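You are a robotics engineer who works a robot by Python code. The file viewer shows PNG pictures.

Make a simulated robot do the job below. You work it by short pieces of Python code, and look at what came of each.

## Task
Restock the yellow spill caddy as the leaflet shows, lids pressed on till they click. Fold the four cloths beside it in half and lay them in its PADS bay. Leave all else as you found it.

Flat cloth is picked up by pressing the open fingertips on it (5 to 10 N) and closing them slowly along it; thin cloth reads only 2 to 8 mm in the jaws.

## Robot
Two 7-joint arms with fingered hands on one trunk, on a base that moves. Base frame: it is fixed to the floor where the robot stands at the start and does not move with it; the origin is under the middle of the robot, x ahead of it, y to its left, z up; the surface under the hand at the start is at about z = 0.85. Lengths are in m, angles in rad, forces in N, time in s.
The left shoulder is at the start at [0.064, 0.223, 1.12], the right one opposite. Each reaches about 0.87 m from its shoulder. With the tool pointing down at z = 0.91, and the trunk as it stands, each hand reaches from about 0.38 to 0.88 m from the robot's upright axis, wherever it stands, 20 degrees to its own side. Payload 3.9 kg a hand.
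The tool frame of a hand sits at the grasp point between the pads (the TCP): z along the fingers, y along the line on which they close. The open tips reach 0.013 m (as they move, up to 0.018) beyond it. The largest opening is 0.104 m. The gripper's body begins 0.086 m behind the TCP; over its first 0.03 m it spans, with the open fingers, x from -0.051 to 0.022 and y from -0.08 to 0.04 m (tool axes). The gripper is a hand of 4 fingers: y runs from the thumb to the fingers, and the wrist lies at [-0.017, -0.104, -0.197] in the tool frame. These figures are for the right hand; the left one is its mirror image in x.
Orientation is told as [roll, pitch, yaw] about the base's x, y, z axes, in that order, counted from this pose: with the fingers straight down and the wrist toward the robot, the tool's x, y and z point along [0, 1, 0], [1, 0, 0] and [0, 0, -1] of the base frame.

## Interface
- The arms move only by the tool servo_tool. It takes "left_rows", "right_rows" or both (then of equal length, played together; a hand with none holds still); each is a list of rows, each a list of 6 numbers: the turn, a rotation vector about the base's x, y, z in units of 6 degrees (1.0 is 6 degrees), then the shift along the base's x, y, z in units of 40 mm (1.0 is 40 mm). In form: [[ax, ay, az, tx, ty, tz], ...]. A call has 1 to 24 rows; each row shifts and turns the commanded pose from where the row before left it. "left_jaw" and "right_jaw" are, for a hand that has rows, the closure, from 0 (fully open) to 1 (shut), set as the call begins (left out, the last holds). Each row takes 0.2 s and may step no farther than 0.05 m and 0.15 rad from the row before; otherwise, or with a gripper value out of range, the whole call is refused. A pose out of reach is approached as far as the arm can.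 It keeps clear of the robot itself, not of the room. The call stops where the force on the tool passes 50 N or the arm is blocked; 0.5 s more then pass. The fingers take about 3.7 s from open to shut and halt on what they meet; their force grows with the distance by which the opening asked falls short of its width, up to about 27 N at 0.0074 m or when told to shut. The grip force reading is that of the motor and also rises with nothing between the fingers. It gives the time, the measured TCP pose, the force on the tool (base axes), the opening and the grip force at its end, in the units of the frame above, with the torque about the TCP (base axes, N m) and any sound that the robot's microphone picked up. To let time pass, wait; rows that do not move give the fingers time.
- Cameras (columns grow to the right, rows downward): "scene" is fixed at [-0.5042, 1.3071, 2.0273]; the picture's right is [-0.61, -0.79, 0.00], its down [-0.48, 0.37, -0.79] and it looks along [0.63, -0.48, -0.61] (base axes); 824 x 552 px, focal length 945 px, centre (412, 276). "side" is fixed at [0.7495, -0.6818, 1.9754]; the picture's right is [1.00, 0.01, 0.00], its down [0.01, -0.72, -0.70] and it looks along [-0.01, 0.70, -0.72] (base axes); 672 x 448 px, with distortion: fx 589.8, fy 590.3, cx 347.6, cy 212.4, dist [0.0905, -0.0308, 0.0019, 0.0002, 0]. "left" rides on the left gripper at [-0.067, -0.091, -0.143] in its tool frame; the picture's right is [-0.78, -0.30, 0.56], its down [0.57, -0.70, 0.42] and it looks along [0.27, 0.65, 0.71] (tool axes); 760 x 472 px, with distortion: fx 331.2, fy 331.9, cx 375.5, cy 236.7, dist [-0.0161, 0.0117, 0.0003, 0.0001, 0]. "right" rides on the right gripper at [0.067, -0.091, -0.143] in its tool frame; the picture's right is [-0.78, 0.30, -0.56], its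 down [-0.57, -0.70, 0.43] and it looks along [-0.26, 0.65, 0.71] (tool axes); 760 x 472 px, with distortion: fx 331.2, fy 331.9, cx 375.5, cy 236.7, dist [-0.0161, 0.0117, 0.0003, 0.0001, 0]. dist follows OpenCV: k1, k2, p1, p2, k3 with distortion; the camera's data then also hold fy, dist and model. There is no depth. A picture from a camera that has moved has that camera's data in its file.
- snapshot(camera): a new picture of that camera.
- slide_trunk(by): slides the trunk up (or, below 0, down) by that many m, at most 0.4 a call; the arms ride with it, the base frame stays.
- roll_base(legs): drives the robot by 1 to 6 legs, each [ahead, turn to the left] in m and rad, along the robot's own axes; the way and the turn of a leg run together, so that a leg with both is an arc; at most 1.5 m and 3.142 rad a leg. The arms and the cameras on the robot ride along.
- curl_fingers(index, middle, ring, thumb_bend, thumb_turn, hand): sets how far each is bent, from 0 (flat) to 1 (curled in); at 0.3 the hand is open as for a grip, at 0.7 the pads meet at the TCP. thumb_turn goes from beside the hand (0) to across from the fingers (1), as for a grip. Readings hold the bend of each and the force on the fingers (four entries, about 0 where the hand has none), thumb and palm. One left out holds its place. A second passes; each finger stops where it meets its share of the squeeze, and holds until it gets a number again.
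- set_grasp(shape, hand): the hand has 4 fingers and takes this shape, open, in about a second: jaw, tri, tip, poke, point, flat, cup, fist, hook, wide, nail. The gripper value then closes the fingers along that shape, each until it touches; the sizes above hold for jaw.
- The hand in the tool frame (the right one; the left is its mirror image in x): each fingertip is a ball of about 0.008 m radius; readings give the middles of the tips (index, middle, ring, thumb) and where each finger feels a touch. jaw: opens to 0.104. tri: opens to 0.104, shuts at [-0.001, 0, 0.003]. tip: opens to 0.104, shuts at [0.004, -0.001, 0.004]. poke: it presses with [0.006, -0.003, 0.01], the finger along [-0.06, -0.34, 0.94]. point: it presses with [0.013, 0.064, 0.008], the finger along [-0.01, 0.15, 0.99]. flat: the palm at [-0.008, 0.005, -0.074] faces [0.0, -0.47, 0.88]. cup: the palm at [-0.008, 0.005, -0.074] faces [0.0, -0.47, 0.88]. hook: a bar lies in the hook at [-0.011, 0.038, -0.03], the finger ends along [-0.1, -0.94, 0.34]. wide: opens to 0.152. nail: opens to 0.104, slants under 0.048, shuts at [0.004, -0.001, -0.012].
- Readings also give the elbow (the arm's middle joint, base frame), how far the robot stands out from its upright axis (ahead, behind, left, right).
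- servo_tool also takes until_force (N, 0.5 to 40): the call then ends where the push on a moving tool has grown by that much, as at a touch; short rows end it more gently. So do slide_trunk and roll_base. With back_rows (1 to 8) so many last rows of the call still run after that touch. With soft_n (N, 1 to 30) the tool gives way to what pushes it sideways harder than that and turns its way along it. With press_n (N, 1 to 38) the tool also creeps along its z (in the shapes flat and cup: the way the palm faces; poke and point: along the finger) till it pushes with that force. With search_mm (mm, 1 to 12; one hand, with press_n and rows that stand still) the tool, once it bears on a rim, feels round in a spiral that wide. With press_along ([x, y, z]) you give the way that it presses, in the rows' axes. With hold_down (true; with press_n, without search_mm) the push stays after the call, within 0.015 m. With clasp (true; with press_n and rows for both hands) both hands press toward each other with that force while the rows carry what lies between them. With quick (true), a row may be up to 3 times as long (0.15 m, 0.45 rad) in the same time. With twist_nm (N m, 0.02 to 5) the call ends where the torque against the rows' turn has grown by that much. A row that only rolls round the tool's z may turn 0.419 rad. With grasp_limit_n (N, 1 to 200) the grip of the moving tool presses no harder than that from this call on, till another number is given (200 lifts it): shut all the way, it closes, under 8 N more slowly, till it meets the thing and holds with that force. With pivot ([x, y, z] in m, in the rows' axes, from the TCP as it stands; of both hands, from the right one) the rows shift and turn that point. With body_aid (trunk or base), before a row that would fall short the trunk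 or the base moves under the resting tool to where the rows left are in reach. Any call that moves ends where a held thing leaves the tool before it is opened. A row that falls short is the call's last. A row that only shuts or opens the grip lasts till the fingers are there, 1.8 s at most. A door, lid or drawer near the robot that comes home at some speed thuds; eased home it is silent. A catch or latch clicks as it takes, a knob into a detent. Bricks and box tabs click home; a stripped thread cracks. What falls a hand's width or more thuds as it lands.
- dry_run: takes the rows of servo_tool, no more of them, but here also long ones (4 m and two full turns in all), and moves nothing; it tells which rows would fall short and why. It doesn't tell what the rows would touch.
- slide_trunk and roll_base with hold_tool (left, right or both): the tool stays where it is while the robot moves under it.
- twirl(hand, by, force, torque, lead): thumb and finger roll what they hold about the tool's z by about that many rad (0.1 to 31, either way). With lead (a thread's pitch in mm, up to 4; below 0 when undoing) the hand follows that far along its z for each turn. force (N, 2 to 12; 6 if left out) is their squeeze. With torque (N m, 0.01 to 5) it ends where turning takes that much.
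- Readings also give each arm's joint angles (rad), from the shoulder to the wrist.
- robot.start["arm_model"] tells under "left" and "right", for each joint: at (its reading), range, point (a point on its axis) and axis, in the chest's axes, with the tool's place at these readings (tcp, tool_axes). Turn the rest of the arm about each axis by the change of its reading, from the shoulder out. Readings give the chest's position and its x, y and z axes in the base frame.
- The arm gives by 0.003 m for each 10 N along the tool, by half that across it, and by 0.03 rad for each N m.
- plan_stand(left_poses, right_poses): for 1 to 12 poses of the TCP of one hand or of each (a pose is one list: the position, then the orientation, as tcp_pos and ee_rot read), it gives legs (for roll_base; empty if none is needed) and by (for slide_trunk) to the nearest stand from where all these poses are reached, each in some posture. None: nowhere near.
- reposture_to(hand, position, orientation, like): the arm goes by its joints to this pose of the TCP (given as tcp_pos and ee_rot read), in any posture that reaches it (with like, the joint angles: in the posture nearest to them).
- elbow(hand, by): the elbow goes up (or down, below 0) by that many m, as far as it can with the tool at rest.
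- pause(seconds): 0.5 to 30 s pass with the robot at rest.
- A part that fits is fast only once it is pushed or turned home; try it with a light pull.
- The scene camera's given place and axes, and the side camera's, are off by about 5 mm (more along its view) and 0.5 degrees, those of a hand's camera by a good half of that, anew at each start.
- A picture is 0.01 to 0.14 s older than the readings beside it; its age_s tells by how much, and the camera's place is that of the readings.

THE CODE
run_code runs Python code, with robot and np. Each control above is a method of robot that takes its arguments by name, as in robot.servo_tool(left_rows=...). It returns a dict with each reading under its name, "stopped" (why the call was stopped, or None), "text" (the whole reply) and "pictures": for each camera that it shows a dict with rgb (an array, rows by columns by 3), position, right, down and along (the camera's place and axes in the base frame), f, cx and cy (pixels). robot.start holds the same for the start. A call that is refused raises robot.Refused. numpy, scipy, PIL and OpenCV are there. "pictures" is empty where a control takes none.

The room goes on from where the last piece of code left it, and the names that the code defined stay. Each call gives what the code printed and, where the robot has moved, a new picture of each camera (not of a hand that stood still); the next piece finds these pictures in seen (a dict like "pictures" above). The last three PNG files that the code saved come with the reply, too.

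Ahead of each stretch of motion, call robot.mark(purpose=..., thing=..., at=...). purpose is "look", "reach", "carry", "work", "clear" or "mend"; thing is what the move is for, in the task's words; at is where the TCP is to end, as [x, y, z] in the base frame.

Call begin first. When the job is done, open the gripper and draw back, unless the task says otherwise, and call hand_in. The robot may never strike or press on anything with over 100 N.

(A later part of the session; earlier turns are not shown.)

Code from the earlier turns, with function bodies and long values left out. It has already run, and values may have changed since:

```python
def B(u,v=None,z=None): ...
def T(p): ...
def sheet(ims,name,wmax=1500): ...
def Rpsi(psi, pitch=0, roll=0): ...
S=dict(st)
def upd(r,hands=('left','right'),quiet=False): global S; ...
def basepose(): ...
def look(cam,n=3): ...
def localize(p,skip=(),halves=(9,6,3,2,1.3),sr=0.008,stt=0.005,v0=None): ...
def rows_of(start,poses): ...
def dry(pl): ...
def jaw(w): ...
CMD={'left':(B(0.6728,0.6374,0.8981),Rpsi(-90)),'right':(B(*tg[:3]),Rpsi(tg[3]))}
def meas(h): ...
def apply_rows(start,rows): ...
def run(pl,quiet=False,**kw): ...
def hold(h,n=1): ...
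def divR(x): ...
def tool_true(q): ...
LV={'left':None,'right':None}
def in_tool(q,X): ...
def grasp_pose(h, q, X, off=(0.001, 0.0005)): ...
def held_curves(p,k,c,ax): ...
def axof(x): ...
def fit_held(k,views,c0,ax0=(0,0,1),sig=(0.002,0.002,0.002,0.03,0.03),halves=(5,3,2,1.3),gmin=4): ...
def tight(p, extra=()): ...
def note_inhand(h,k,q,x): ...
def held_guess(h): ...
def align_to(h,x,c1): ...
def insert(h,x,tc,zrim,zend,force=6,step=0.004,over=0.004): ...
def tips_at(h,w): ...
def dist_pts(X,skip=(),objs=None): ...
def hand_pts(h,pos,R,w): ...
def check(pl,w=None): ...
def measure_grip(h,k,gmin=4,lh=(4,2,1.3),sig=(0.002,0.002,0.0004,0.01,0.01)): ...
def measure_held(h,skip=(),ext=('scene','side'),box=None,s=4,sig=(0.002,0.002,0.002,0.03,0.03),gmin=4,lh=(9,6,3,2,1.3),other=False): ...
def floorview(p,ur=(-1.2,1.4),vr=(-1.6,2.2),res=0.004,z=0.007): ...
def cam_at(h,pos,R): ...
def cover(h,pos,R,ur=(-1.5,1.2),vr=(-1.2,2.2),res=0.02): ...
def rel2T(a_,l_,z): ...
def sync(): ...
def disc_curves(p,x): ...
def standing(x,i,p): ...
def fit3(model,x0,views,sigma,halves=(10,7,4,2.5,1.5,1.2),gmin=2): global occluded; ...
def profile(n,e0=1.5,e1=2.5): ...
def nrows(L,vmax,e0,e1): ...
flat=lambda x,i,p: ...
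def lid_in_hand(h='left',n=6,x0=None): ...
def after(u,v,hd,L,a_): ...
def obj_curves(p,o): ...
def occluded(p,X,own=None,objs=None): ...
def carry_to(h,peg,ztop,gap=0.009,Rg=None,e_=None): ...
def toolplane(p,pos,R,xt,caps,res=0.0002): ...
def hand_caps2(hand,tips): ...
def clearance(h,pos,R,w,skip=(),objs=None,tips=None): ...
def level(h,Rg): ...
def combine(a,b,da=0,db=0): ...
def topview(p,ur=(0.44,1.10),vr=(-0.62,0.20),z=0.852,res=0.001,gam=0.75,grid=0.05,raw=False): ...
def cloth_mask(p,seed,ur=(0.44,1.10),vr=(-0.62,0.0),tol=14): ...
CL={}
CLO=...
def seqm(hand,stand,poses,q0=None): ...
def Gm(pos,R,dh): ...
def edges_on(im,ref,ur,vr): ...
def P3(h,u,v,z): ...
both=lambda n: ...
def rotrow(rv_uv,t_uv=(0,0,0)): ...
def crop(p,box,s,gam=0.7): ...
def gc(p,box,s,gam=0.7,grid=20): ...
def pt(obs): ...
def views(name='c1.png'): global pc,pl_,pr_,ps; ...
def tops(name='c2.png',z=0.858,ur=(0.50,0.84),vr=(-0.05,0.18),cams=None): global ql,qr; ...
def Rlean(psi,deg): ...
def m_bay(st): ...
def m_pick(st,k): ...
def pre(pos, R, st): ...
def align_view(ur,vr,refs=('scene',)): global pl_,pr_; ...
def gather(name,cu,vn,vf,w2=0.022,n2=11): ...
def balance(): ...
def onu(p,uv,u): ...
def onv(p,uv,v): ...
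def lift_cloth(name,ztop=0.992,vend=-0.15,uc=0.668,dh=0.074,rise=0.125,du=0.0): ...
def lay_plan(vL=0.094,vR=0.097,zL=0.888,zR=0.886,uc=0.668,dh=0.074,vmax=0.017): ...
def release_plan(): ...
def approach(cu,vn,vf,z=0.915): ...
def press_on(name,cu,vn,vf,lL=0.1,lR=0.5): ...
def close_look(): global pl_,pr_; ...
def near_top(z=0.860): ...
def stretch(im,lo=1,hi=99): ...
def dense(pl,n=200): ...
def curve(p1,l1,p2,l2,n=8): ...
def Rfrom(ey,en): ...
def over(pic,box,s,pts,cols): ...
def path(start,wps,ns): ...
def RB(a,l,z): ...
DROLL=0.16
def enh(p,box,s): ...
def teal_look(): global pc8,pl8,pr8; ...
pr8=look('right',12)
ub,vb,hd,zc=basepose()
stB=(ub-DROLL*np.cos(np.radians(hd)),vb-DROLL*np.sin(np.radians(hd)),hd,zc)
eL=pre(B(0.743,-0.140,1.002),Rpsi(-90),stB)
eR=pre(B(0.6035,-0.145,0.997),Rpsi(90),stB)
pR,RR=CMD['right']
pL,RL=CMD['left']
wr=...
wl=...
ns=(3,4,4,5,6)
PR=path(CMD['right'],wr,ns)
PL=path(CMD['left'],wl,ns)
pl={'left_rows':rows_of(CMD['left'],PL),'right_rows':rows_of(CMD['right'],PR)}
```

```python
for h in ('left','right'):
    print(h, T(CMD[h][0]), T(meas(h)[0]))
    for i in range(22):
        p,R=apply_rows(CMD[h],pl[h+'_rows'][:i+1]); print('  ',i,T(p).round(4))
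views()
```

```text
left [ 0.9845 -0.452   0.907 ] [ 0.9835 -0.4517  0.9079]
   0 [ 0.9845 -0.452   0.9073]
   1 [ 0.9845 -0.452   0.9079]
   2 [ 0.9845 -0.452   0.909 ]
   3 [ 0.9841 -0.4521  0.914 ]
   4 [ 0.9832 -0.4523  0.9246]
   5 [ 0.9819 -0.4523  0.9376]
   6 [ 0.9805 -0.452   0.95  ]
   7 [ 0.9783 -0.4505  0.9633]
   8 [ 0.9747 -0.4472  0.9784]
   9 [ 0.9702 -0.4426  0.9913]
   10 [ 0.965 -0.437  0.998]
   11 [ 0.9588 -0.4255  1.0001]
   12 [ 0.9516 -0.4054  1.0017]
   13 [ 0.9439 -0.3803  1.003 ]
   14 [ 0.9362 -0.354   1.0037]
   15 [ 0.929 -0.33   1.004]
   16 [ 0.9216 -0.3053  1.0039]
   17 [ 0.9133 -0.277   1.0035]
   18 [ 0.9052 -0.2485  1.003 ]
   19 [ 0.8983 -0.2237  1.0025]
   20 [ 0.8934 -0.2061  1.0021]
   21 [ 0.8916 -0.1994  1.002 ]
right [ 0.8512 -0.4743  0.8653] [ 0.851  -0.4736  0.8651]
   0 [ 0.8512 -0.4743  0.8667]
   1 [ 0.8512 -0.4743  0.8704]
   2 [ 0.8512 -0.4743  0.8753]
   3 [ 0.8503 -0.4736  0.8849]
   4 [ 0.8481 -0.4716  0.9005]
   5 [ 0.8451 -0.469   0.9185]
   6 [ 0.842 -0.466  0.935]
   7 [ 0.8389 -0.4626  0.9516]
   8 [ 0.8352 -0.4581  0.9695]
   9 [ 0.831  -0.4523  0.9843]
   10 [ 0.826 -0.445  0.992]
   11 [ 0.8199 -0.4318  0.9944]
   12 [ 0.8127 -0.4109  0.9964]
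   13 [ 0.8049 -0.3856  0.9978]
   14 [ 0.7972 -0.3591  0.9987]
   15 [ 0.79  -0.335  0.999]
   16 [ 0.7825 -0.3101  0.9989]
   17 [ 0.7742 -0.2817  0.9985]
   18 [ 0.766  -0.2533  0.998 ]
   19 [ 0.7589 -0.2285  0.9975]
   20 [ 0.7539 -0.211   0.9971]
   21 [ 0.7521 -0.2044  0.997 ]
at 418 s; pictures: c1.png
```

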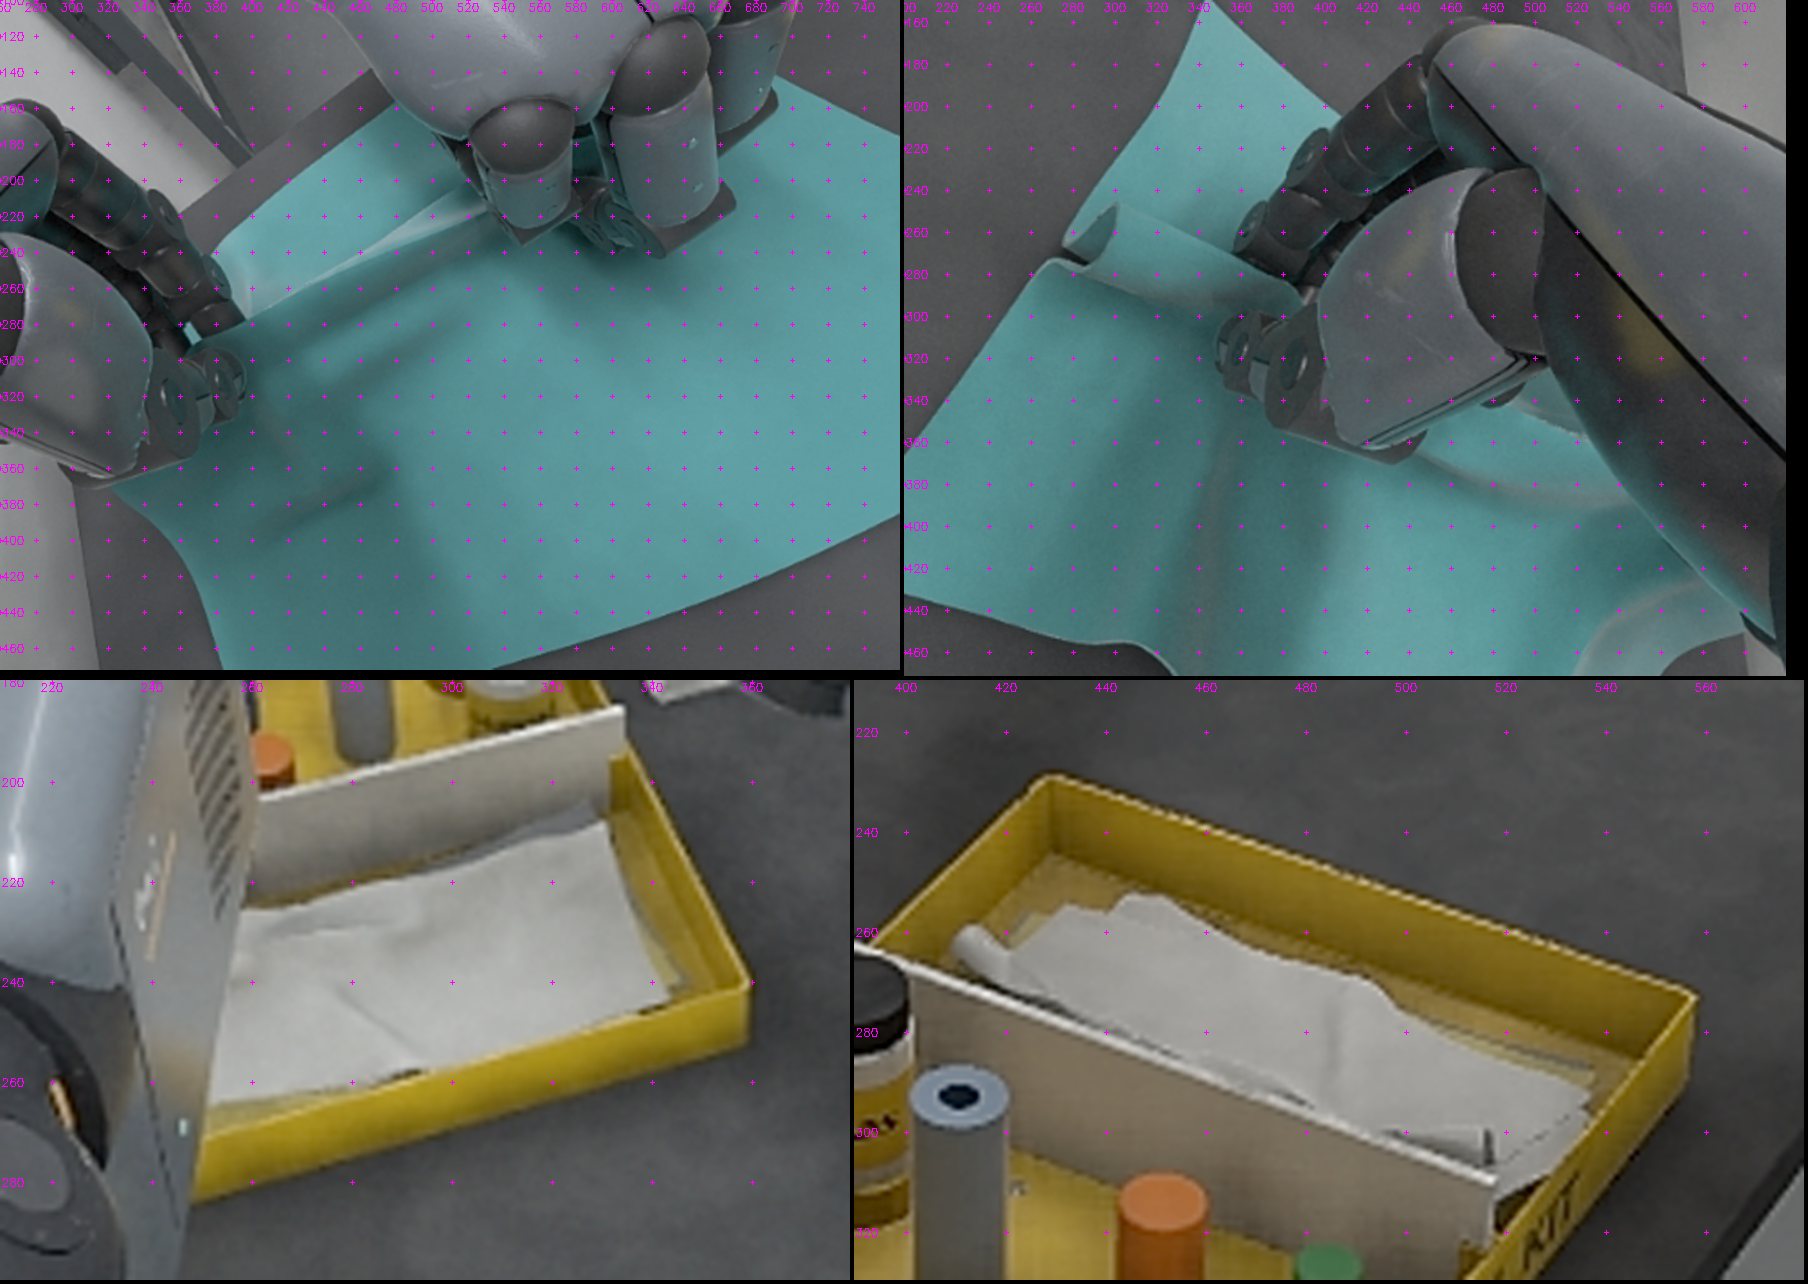

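```python
robot.mark(purpose='carry',thing='teal cloth',at=[float(x) for x in B(0.6035,0.094,0.895)])
r=run(pl)
pl_=look('left',3); pr_=look('right',3); ps=look('side',3); pc=look('scene',3)
sheet([gc(pl_,(0,0,760,472),1.2),gc(pr_,(0,0,760,472),1.2),gc(ps,(150,100,672,448),1.7),gc(pc,(380,100,824,400),2)],'c1.png',1900)
```

```text
left t422.9 uvz [ 0.8906 -0.1997  1.0021] rpy [  0.3  -0.3 -90.3] F [-0.3  0.   0.1] M [ 0.01 -0.05  0.  ] w 0.0084 g 10.3 [0.0, 0.0, 0.0, 0.0, 0.0, 0.0] q [ 0.73  1.25 -0.91  2.31  1.33 -0.89 -0.05] el [0.81 0.24 1.22]
right t422.9 uvz [ 0.7516 -0.2069  0.9922] rpy [ 0.5  0.5 89.9] F [-0.1 -0.1 -0.5] M [ 0.03 -0.01 -0.01] w 0.0045 g 10.3 [0.0, 0.1, 0.0, 0.0, 0.1, 0.1] q [ 0.91  0.89 -1.09  2.35  1.48 -1.1  -0.44] el [ 0.56 -0.59  1.18]
  | left joints allow a turn about the tool's z of: [2.793, -1.222]
  | right joints allow a turn about the tool's z of: [2.094, -1.571]
  (right: aim taken from the reading; it differed by [-0.0005 -0.0025 -0.0048])
at 424 s; pictures: scene, right, left, side, c1.png
```

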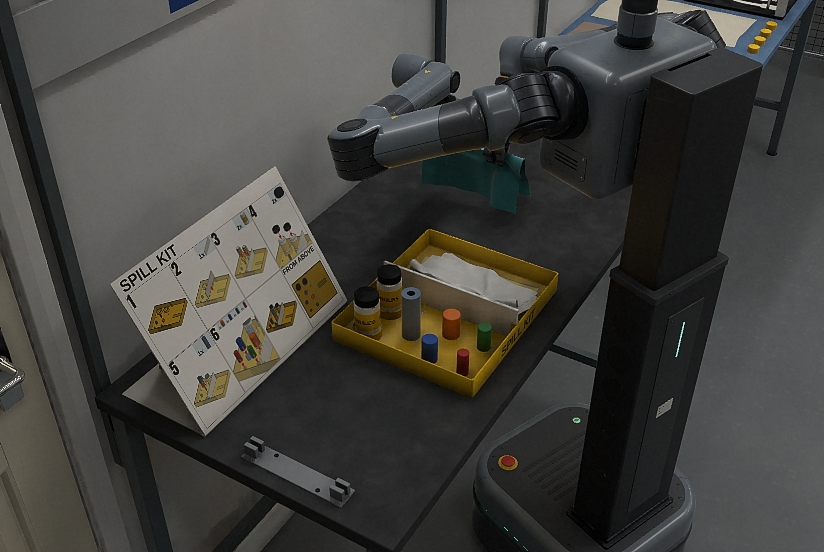

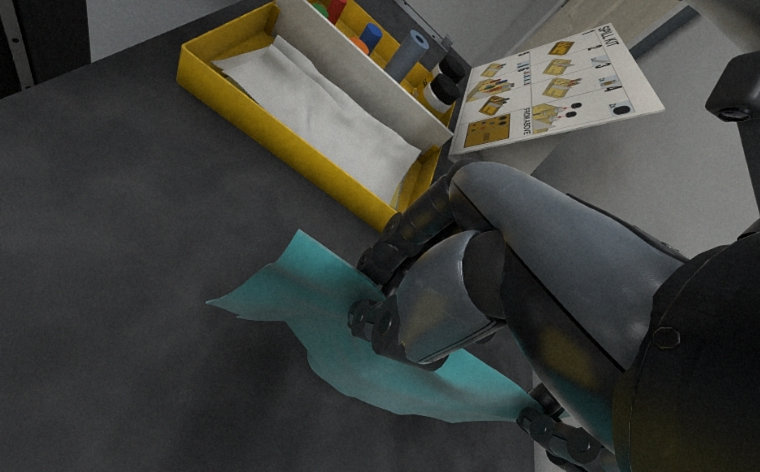

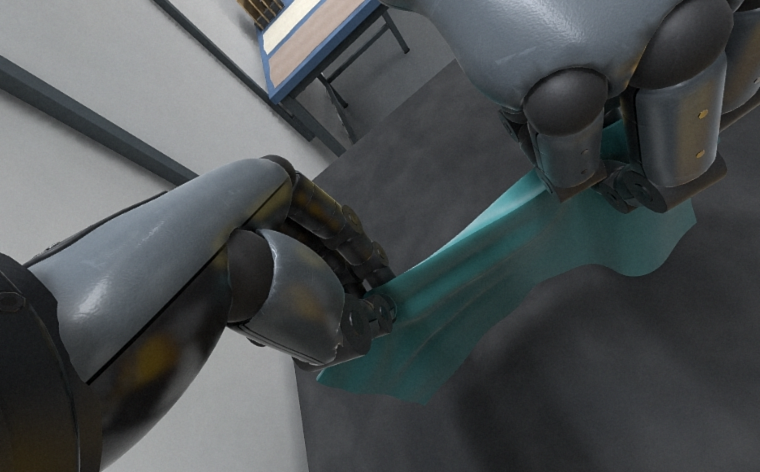

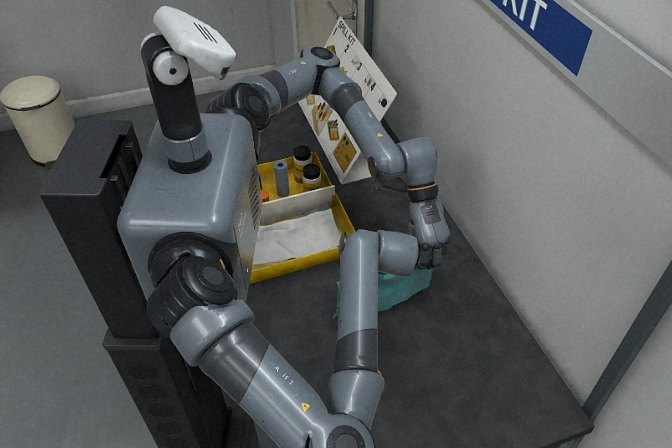

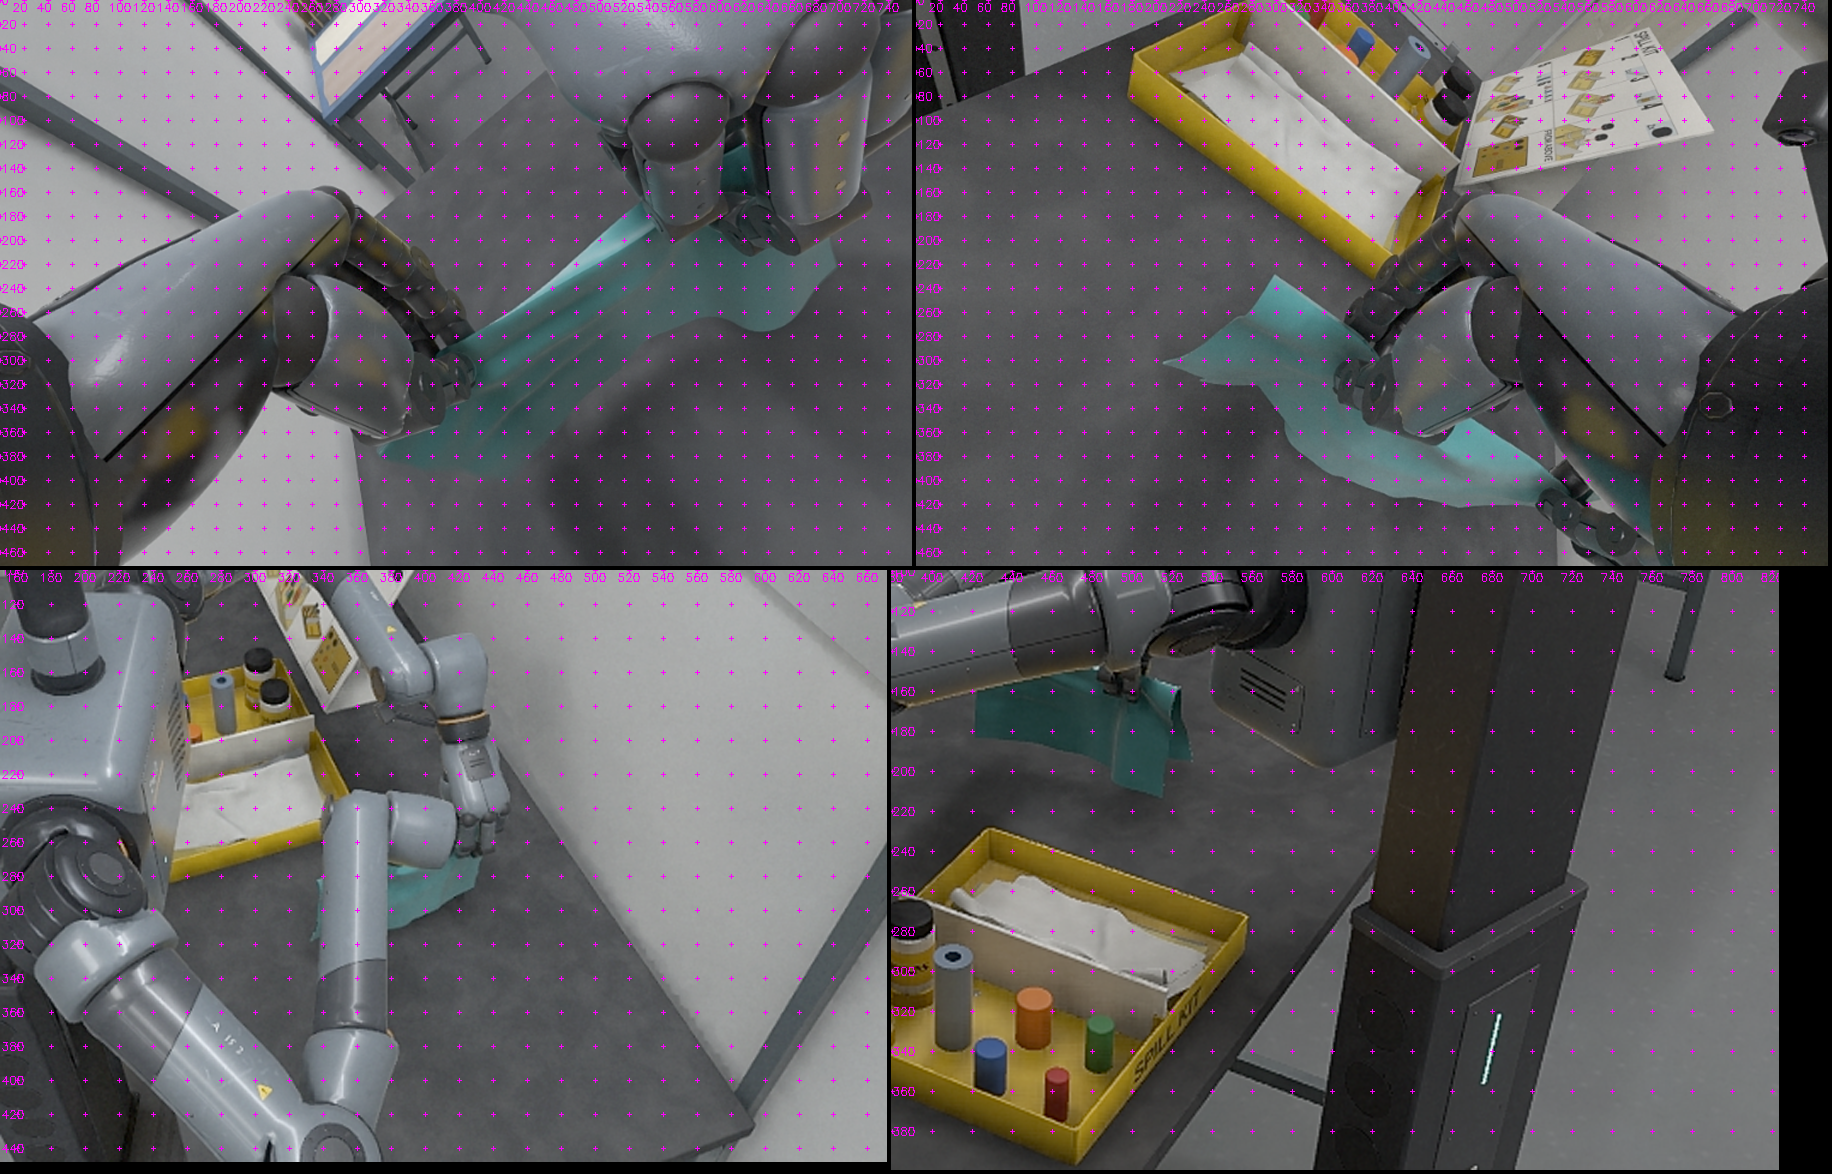

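```python
robot.mark(purpose='carry',thing='teal cloth',at=[float(x) for x in B(0.6035,0.094,0.895)])
r=robot.roll_base(legs=[[-DROLL,0.0]]); upd(r,['left','right']); sync()
print(basepose())
pl_=look('left',3); pr_=look('right',3); ps=look('side',3); pc=look('scene',3)
sheet([gc(pl_,(260,100,760,472),1.8),gc(pr_,(100,50,620,472),1.7),gc(ps,(200,170,400,340),4.5),gc(pc,(400,130,620,330),4)],'c1.png',1900)
```

```text
left t426.2 uvz [ 0.7403 -0.1408  1.003 ] rpy [  0.4  -0.3 -90.3] F [-0.5 -0.1  0.1] M [ 0.02 -0.05  0.01] w 0.0084 g 10.3 [0.0, 0.0, 0.0, 0.0, 0.0, 0.0] q [ 0.73  1.25 -0.91  2.31  1.33 -0.89 -0.05] el [0.66 0.3  1.22]
right t426.2 uvz [ 0.6009 -0.148   0.9926] rpy [ 0.4  0.5 89.9] F [-0.5 -0.  -0.7] M [ 0.05 -0.06 -0.04] w 0.0045 g 9.8 [0.1, 0.0, 0.0, 0.0, 0.0, 0.0] q [ 0.91  0.89 -1.09  2.35  1.48 -1.1  -0.44] el [ 0.41 -0.53  1.18]
(np.float64(0.27516575444745156), np.float64(-0.05544337272717826), np.float64(-21.616732472209318), 1.269)
at 429 s; pictures: scene, right, left, side, c1.png
```

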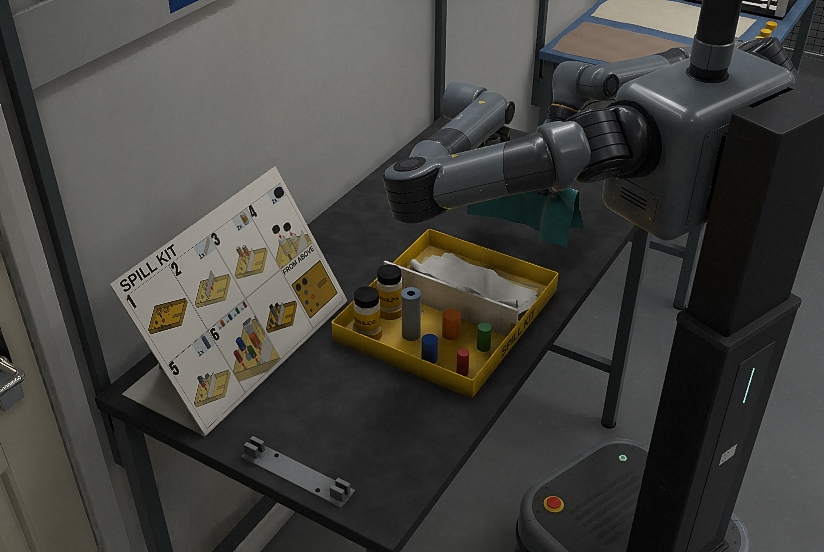

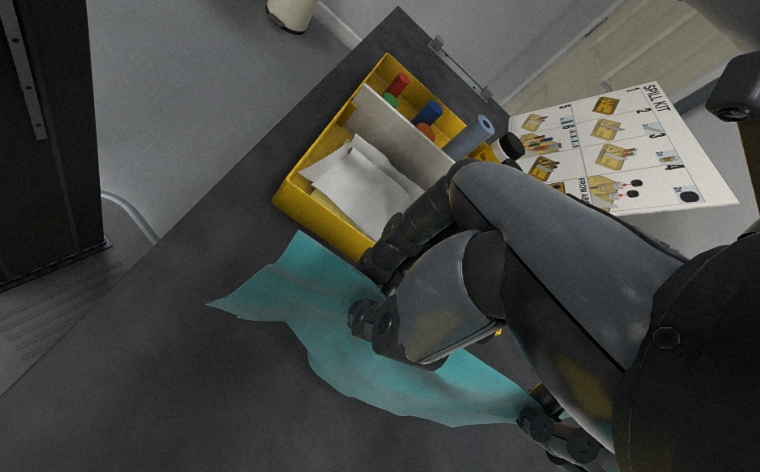

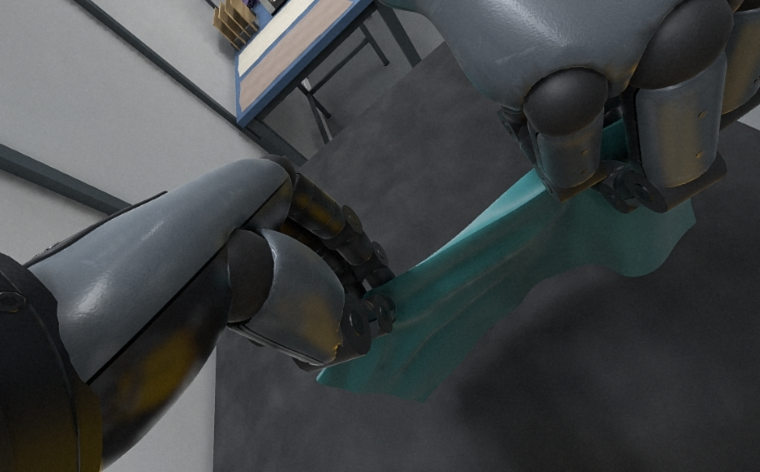

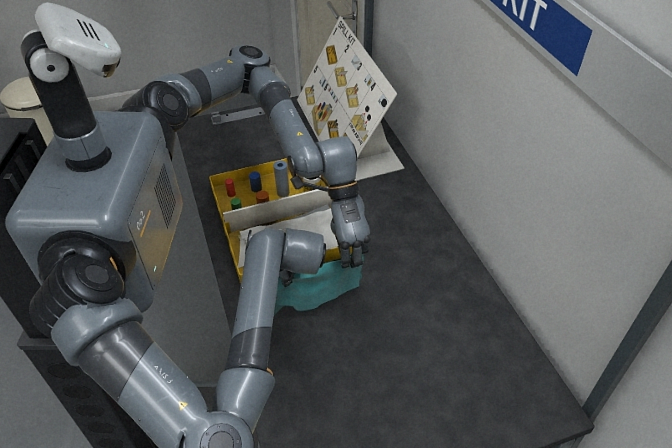

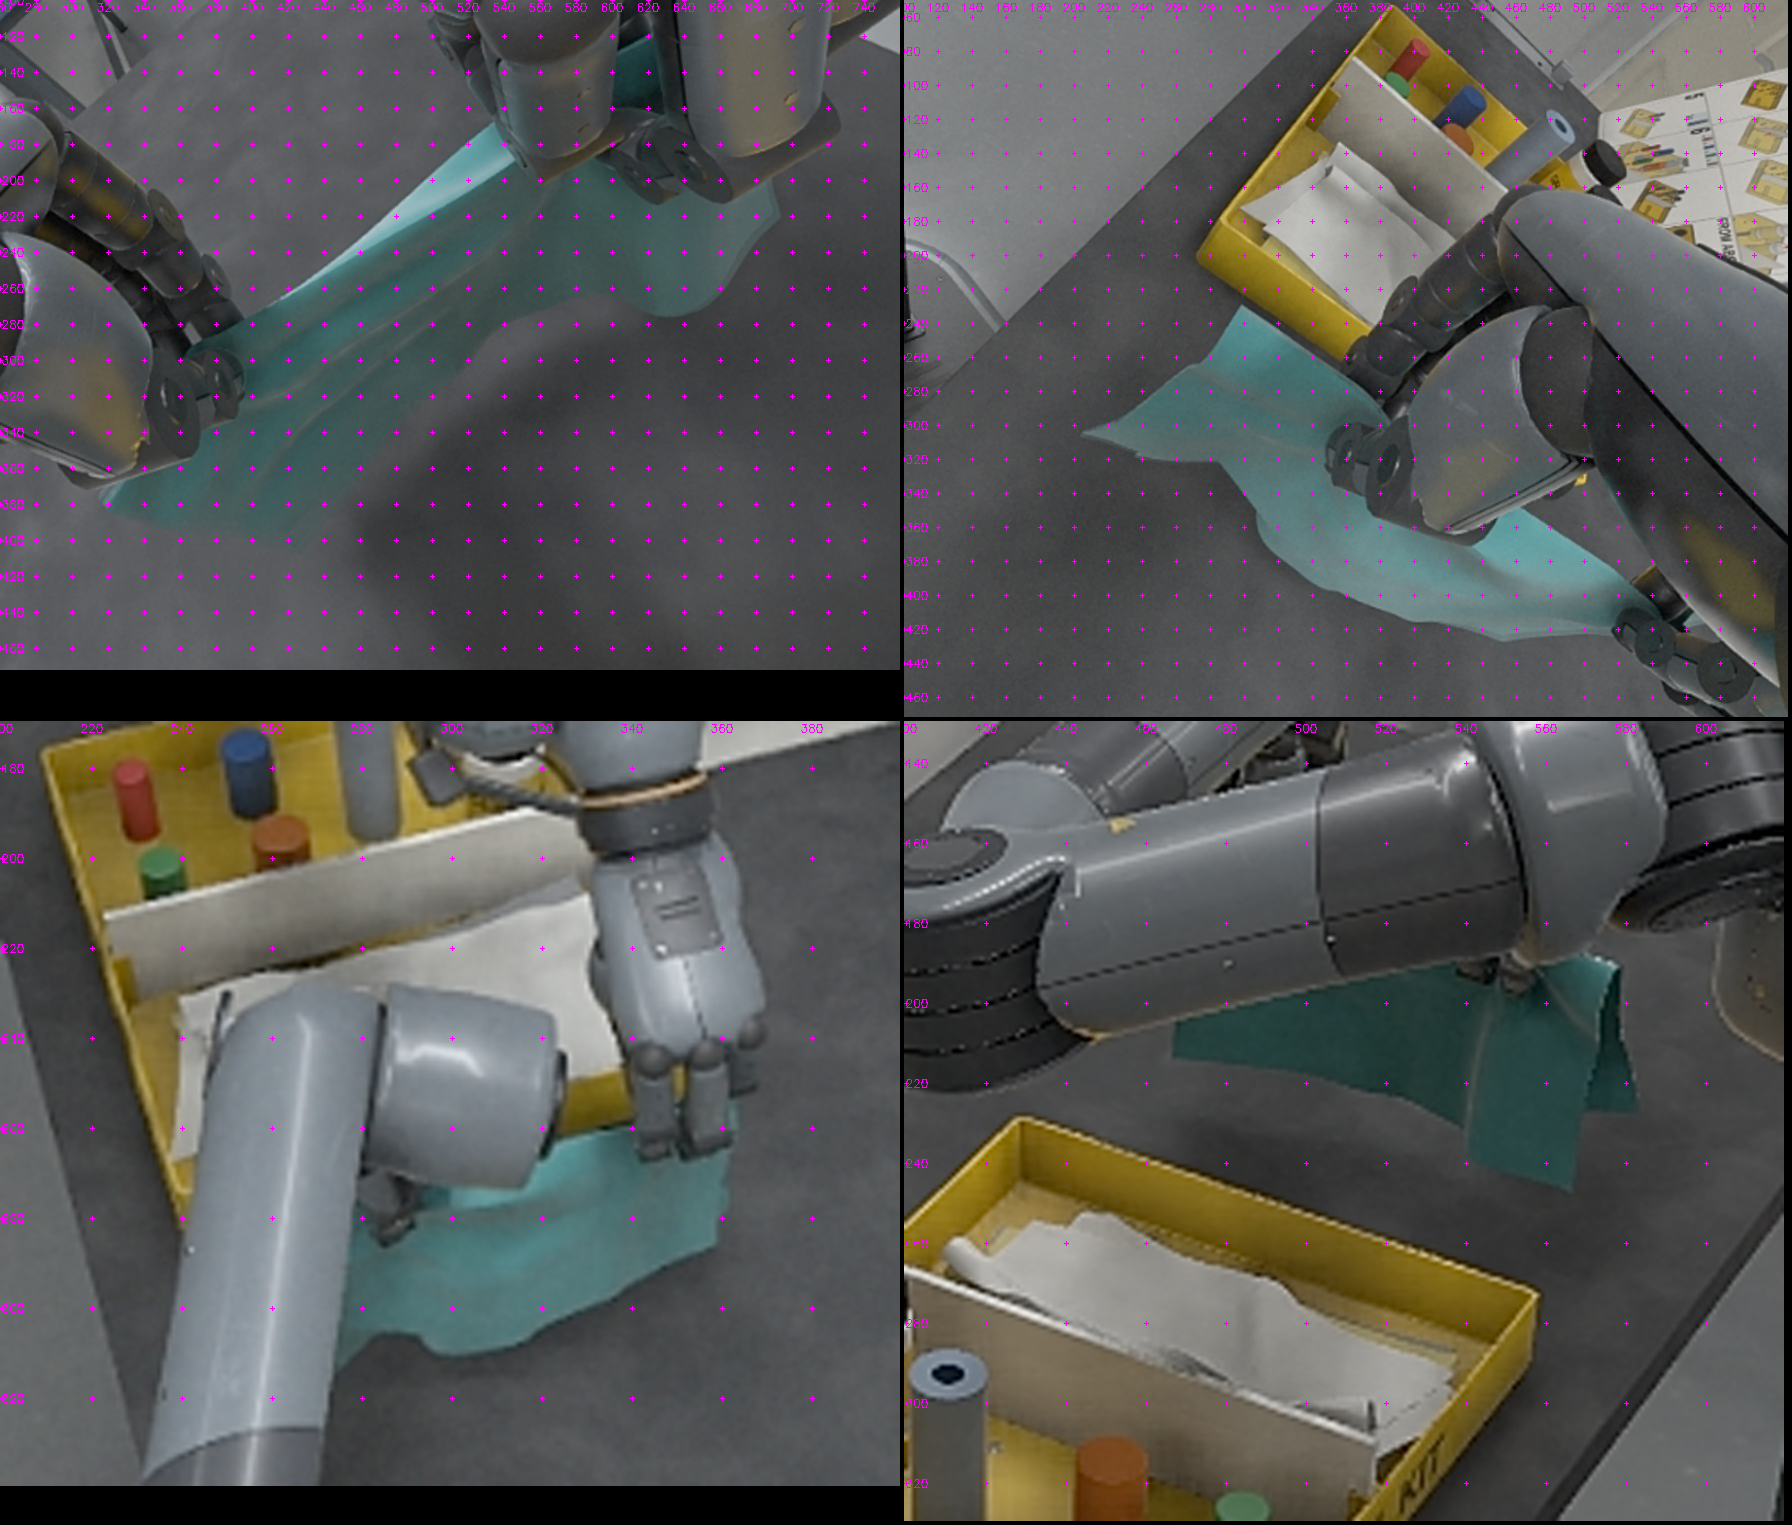

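```python
qr=localize(pr_,v0=LV['right']['v']); print(qr['q'],T(tool_true(qr)[0]-qr['tcp']))
sheet([enh(pl_,(300,330,470,420),5),enh(pl_,(580,170,740,300),5),enh(pr_,(190,220,350,350),5.5),enh(pc,(450,180,600,260),6),enh(ps,(255,250,385,325),7)],'c1.png',1900)
```

```text
(219, 0.21, 0.86) [-0.0009  0.0021  0.0065]
at 429 s; pictures: c1.png
```

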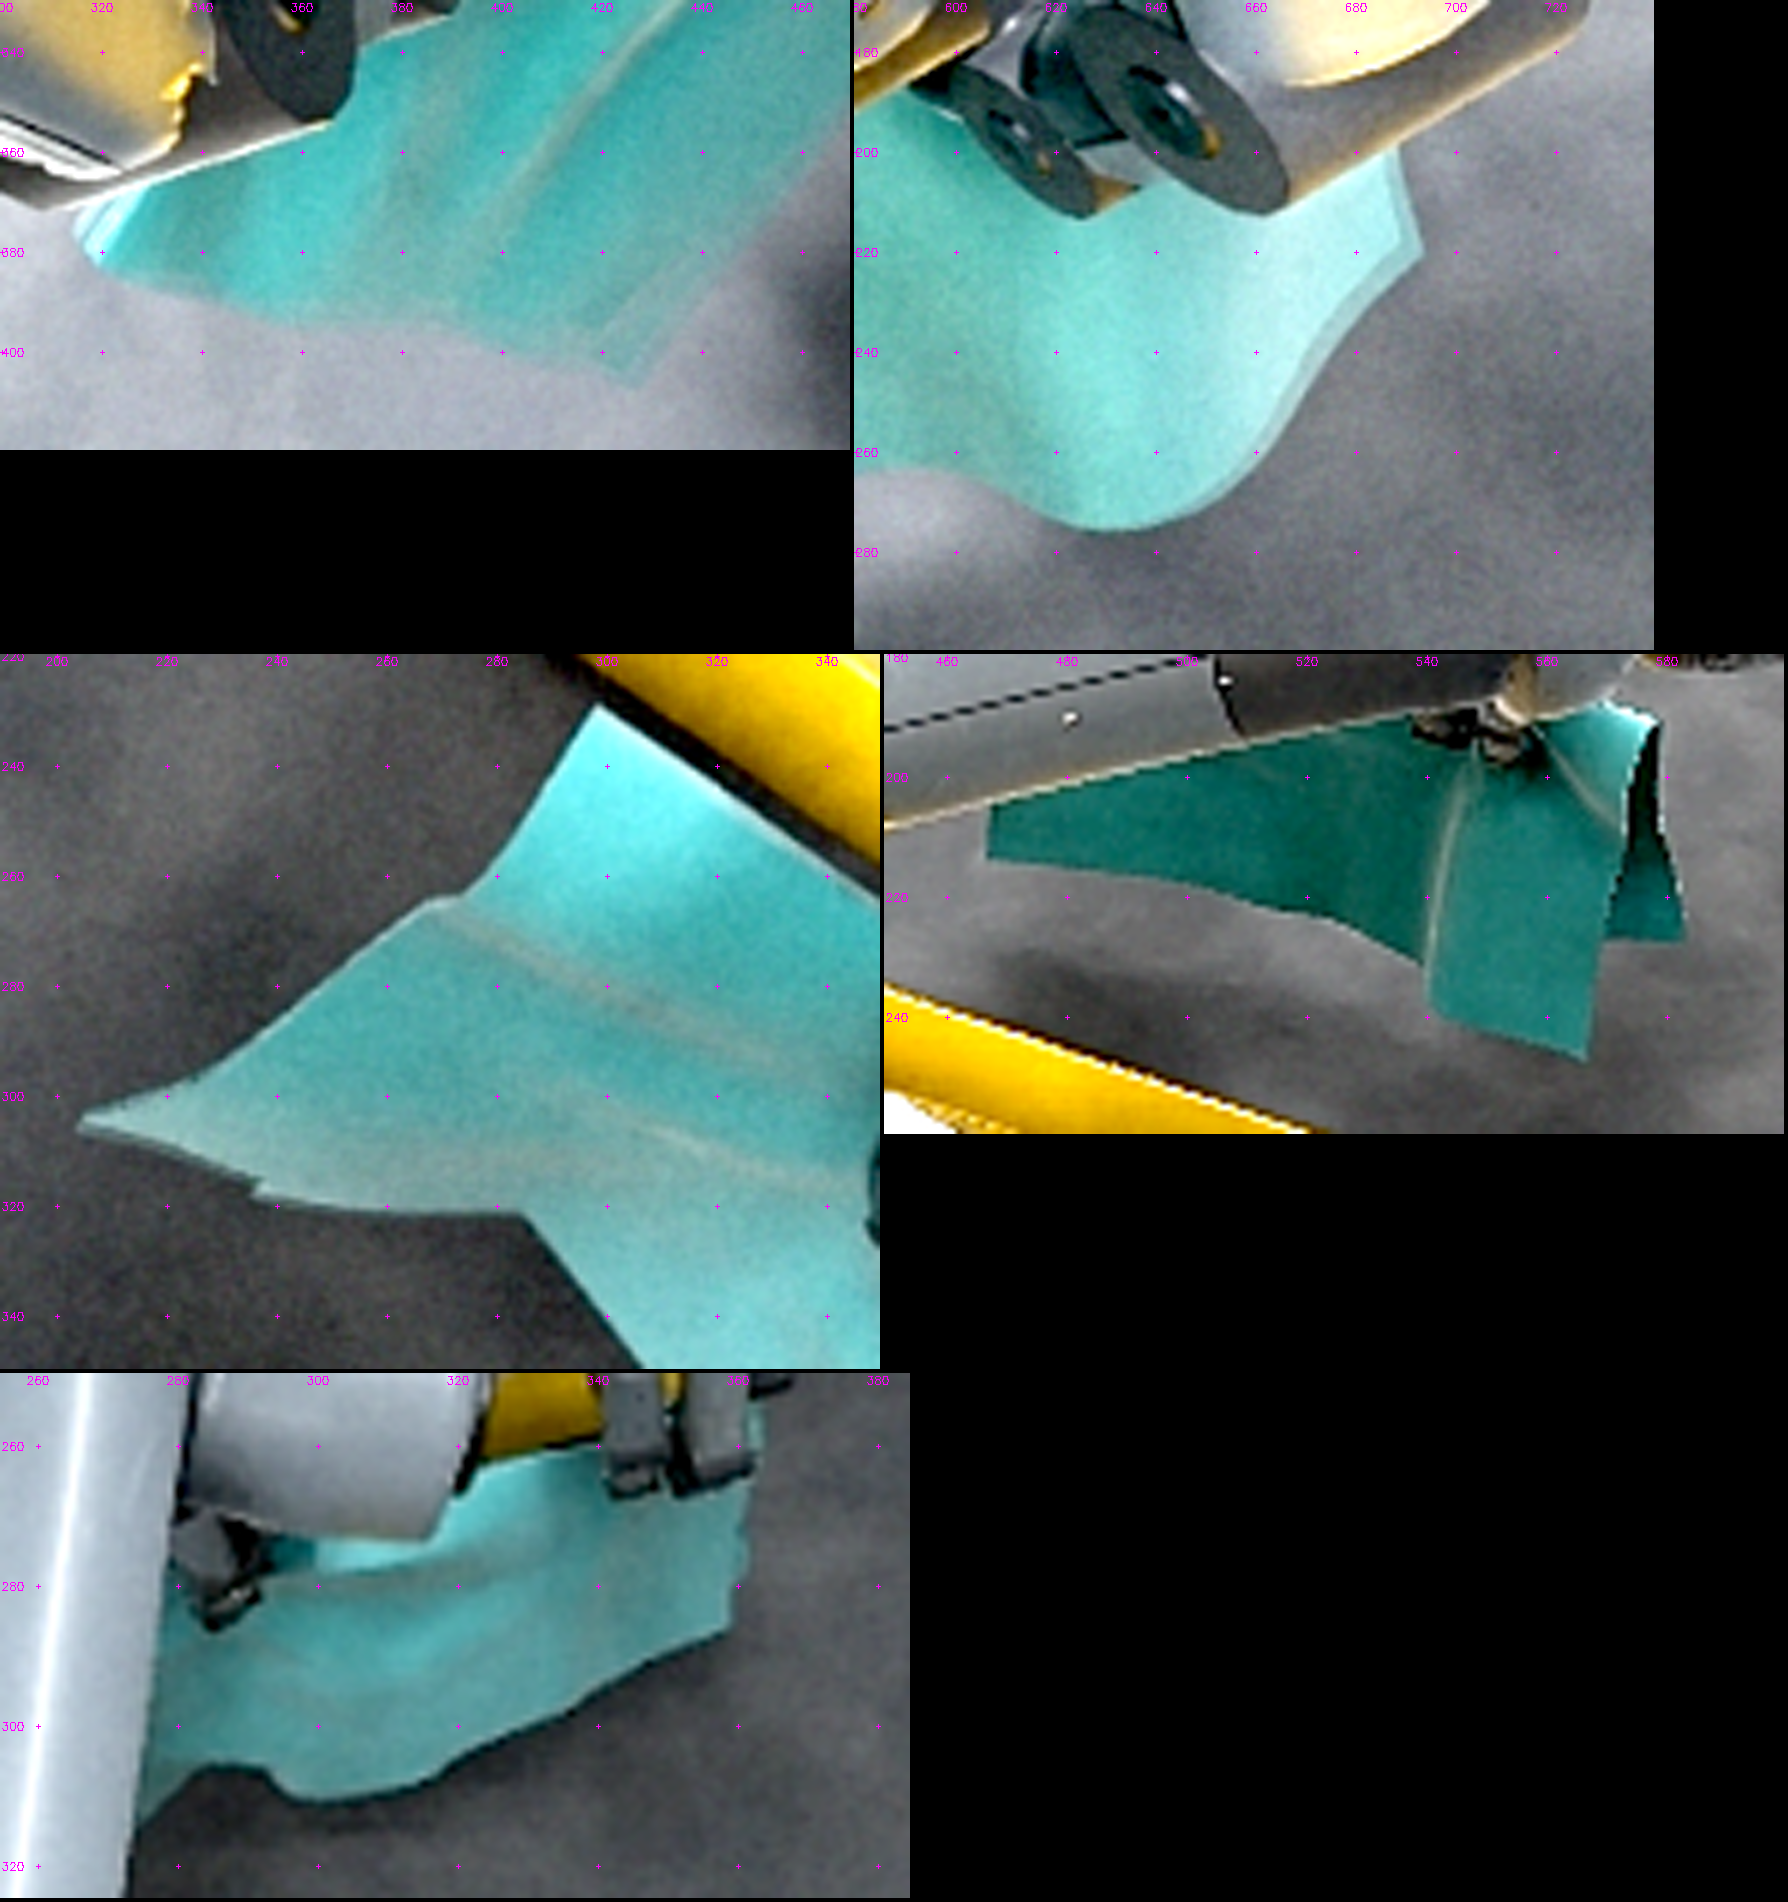

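```python
print('+v flap near'); a1=pt([(pl_,(693.5,220.5)),(pc,(566.5,247))])
print('+v flap far'); a2=pt([(pl_,(427.5,407.5)),(pc,(466.5,213))])
print('-v flap near'); a3=pt([(qr,(203.5,305.5)),(pc,(583,227))])
print('fold near'); a4=pt([(qr,(298,228.5)),(pc,(578,190))])
for nm,p_,uv in [('-v far side',ps,(358.5,286)),('fold far left',pl_,(314,377))]:
    for z in (0.88,0.89,0.9,0.98,0.99,1.0):
        try:
            print(nm,z,T(onplane(p_,uv,z)))
        except Exception as e:
            print(e); break
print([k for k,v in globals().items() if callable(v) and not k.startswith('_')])
```

```text
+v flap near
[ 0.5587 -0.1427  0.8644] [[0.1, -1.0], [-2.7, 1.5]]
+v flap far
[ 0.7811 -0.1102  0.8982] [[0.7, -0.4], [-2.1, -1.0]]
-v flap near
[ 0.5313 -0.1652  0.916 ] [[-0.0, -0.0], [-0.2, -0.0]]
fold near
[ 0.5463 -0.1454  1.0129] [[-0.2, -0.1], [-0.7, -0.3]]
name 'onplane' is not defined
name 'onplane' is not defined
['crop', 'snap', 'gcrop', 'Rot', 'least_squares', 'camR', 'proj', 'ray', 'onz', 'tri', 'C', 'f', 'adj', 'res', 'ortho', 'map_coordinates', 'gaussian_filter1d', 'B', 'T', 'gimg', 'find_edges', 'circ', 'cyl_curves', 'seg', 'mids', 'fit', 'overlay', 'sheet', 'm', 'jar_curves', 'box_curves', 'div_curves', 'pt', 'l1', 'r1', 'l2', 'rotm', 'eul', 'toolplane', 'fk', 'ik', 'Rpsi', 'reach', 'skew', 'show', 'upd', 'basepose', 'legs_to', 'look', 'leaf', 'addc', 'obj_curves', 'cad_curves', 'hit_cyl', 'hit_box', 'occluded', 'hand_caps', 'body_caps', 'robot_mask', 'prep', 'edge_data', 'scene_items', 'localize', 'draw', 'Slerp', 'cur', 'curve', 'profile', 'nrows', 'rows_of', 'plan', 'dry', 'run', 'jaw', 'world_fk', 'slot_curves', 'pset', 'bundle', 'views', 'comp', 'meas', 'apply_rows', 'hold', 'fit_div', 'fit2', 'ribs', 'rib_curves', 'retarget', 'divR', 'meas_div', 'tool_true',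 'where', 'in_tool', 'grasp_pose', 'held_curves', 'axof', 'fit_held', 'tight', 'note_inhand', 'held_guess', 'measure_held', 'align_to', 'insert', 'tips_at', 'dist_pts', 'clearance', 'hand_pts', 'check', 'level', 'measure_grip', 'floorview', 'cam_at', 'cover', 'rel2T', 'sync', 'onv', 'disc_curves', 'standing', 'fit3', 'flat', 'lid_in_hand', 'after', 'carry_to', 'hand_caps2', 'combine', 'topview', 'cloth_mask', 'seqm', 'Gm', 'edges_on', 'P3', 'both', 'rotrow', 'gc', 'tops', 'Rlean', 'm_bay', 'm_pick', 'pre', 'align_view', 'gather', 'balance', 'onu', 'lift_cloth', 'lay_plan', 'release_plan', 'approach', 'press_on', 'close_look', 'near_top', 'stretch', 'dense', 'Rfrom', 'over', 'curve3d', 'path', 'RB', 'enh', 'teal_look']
at 429 s; pictures: none, as the robot has not moved
```

```python
print(CL); print(CLO)
pl8=look('left',10); pr8=look('right',10); pc8=look('scene',12); ps8=look('side',12)
qr=localize(pr8,v0=LV['right']['v']); print(qr['q'],T(tool_true(qr)[0]-qr['tcp']))
sheet([enh(pc8,(530,180,595,255),12),enh(qr,(190,215,400,400),4.8),enh(pl8,(290,130,720,420),4.2)],'c1.png',1900)
print(T(pl8['position']),T(qr['position']),T(pc8['position']),T(ps8['position']))
```

```text
{}
{'gray': (0.621, -0.1637, -0.1695), 'white': (0.9115, -0.1637, -0.1695), 'yellow': (0.621, -0.448, -0.455), 'teal': (0.9115, -0.448, -0.455)}
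(221, 0.23, 0.86) [-0.0009  0.0021  0.0065]
[ 0.6748 -0.0505  1.1443] [ 0.536  -0.2379  1.1412] [-0.0058  1.4073  2.0291] [ 0.4614 -0.9033  1.9746]
at 429 s; pictures: none, as the robot has not moved
```

```python
sheet([enh(pc8,(530,180,595,255),11),enh(qr,(190,215,400,400),4.5)],'c1.png',1900)
sheet([enh(pl8,(290,130,720,420),3.8)],'c2.png',1900)
```

```text
at 429 s; pictures: c1.png, c2.png
```

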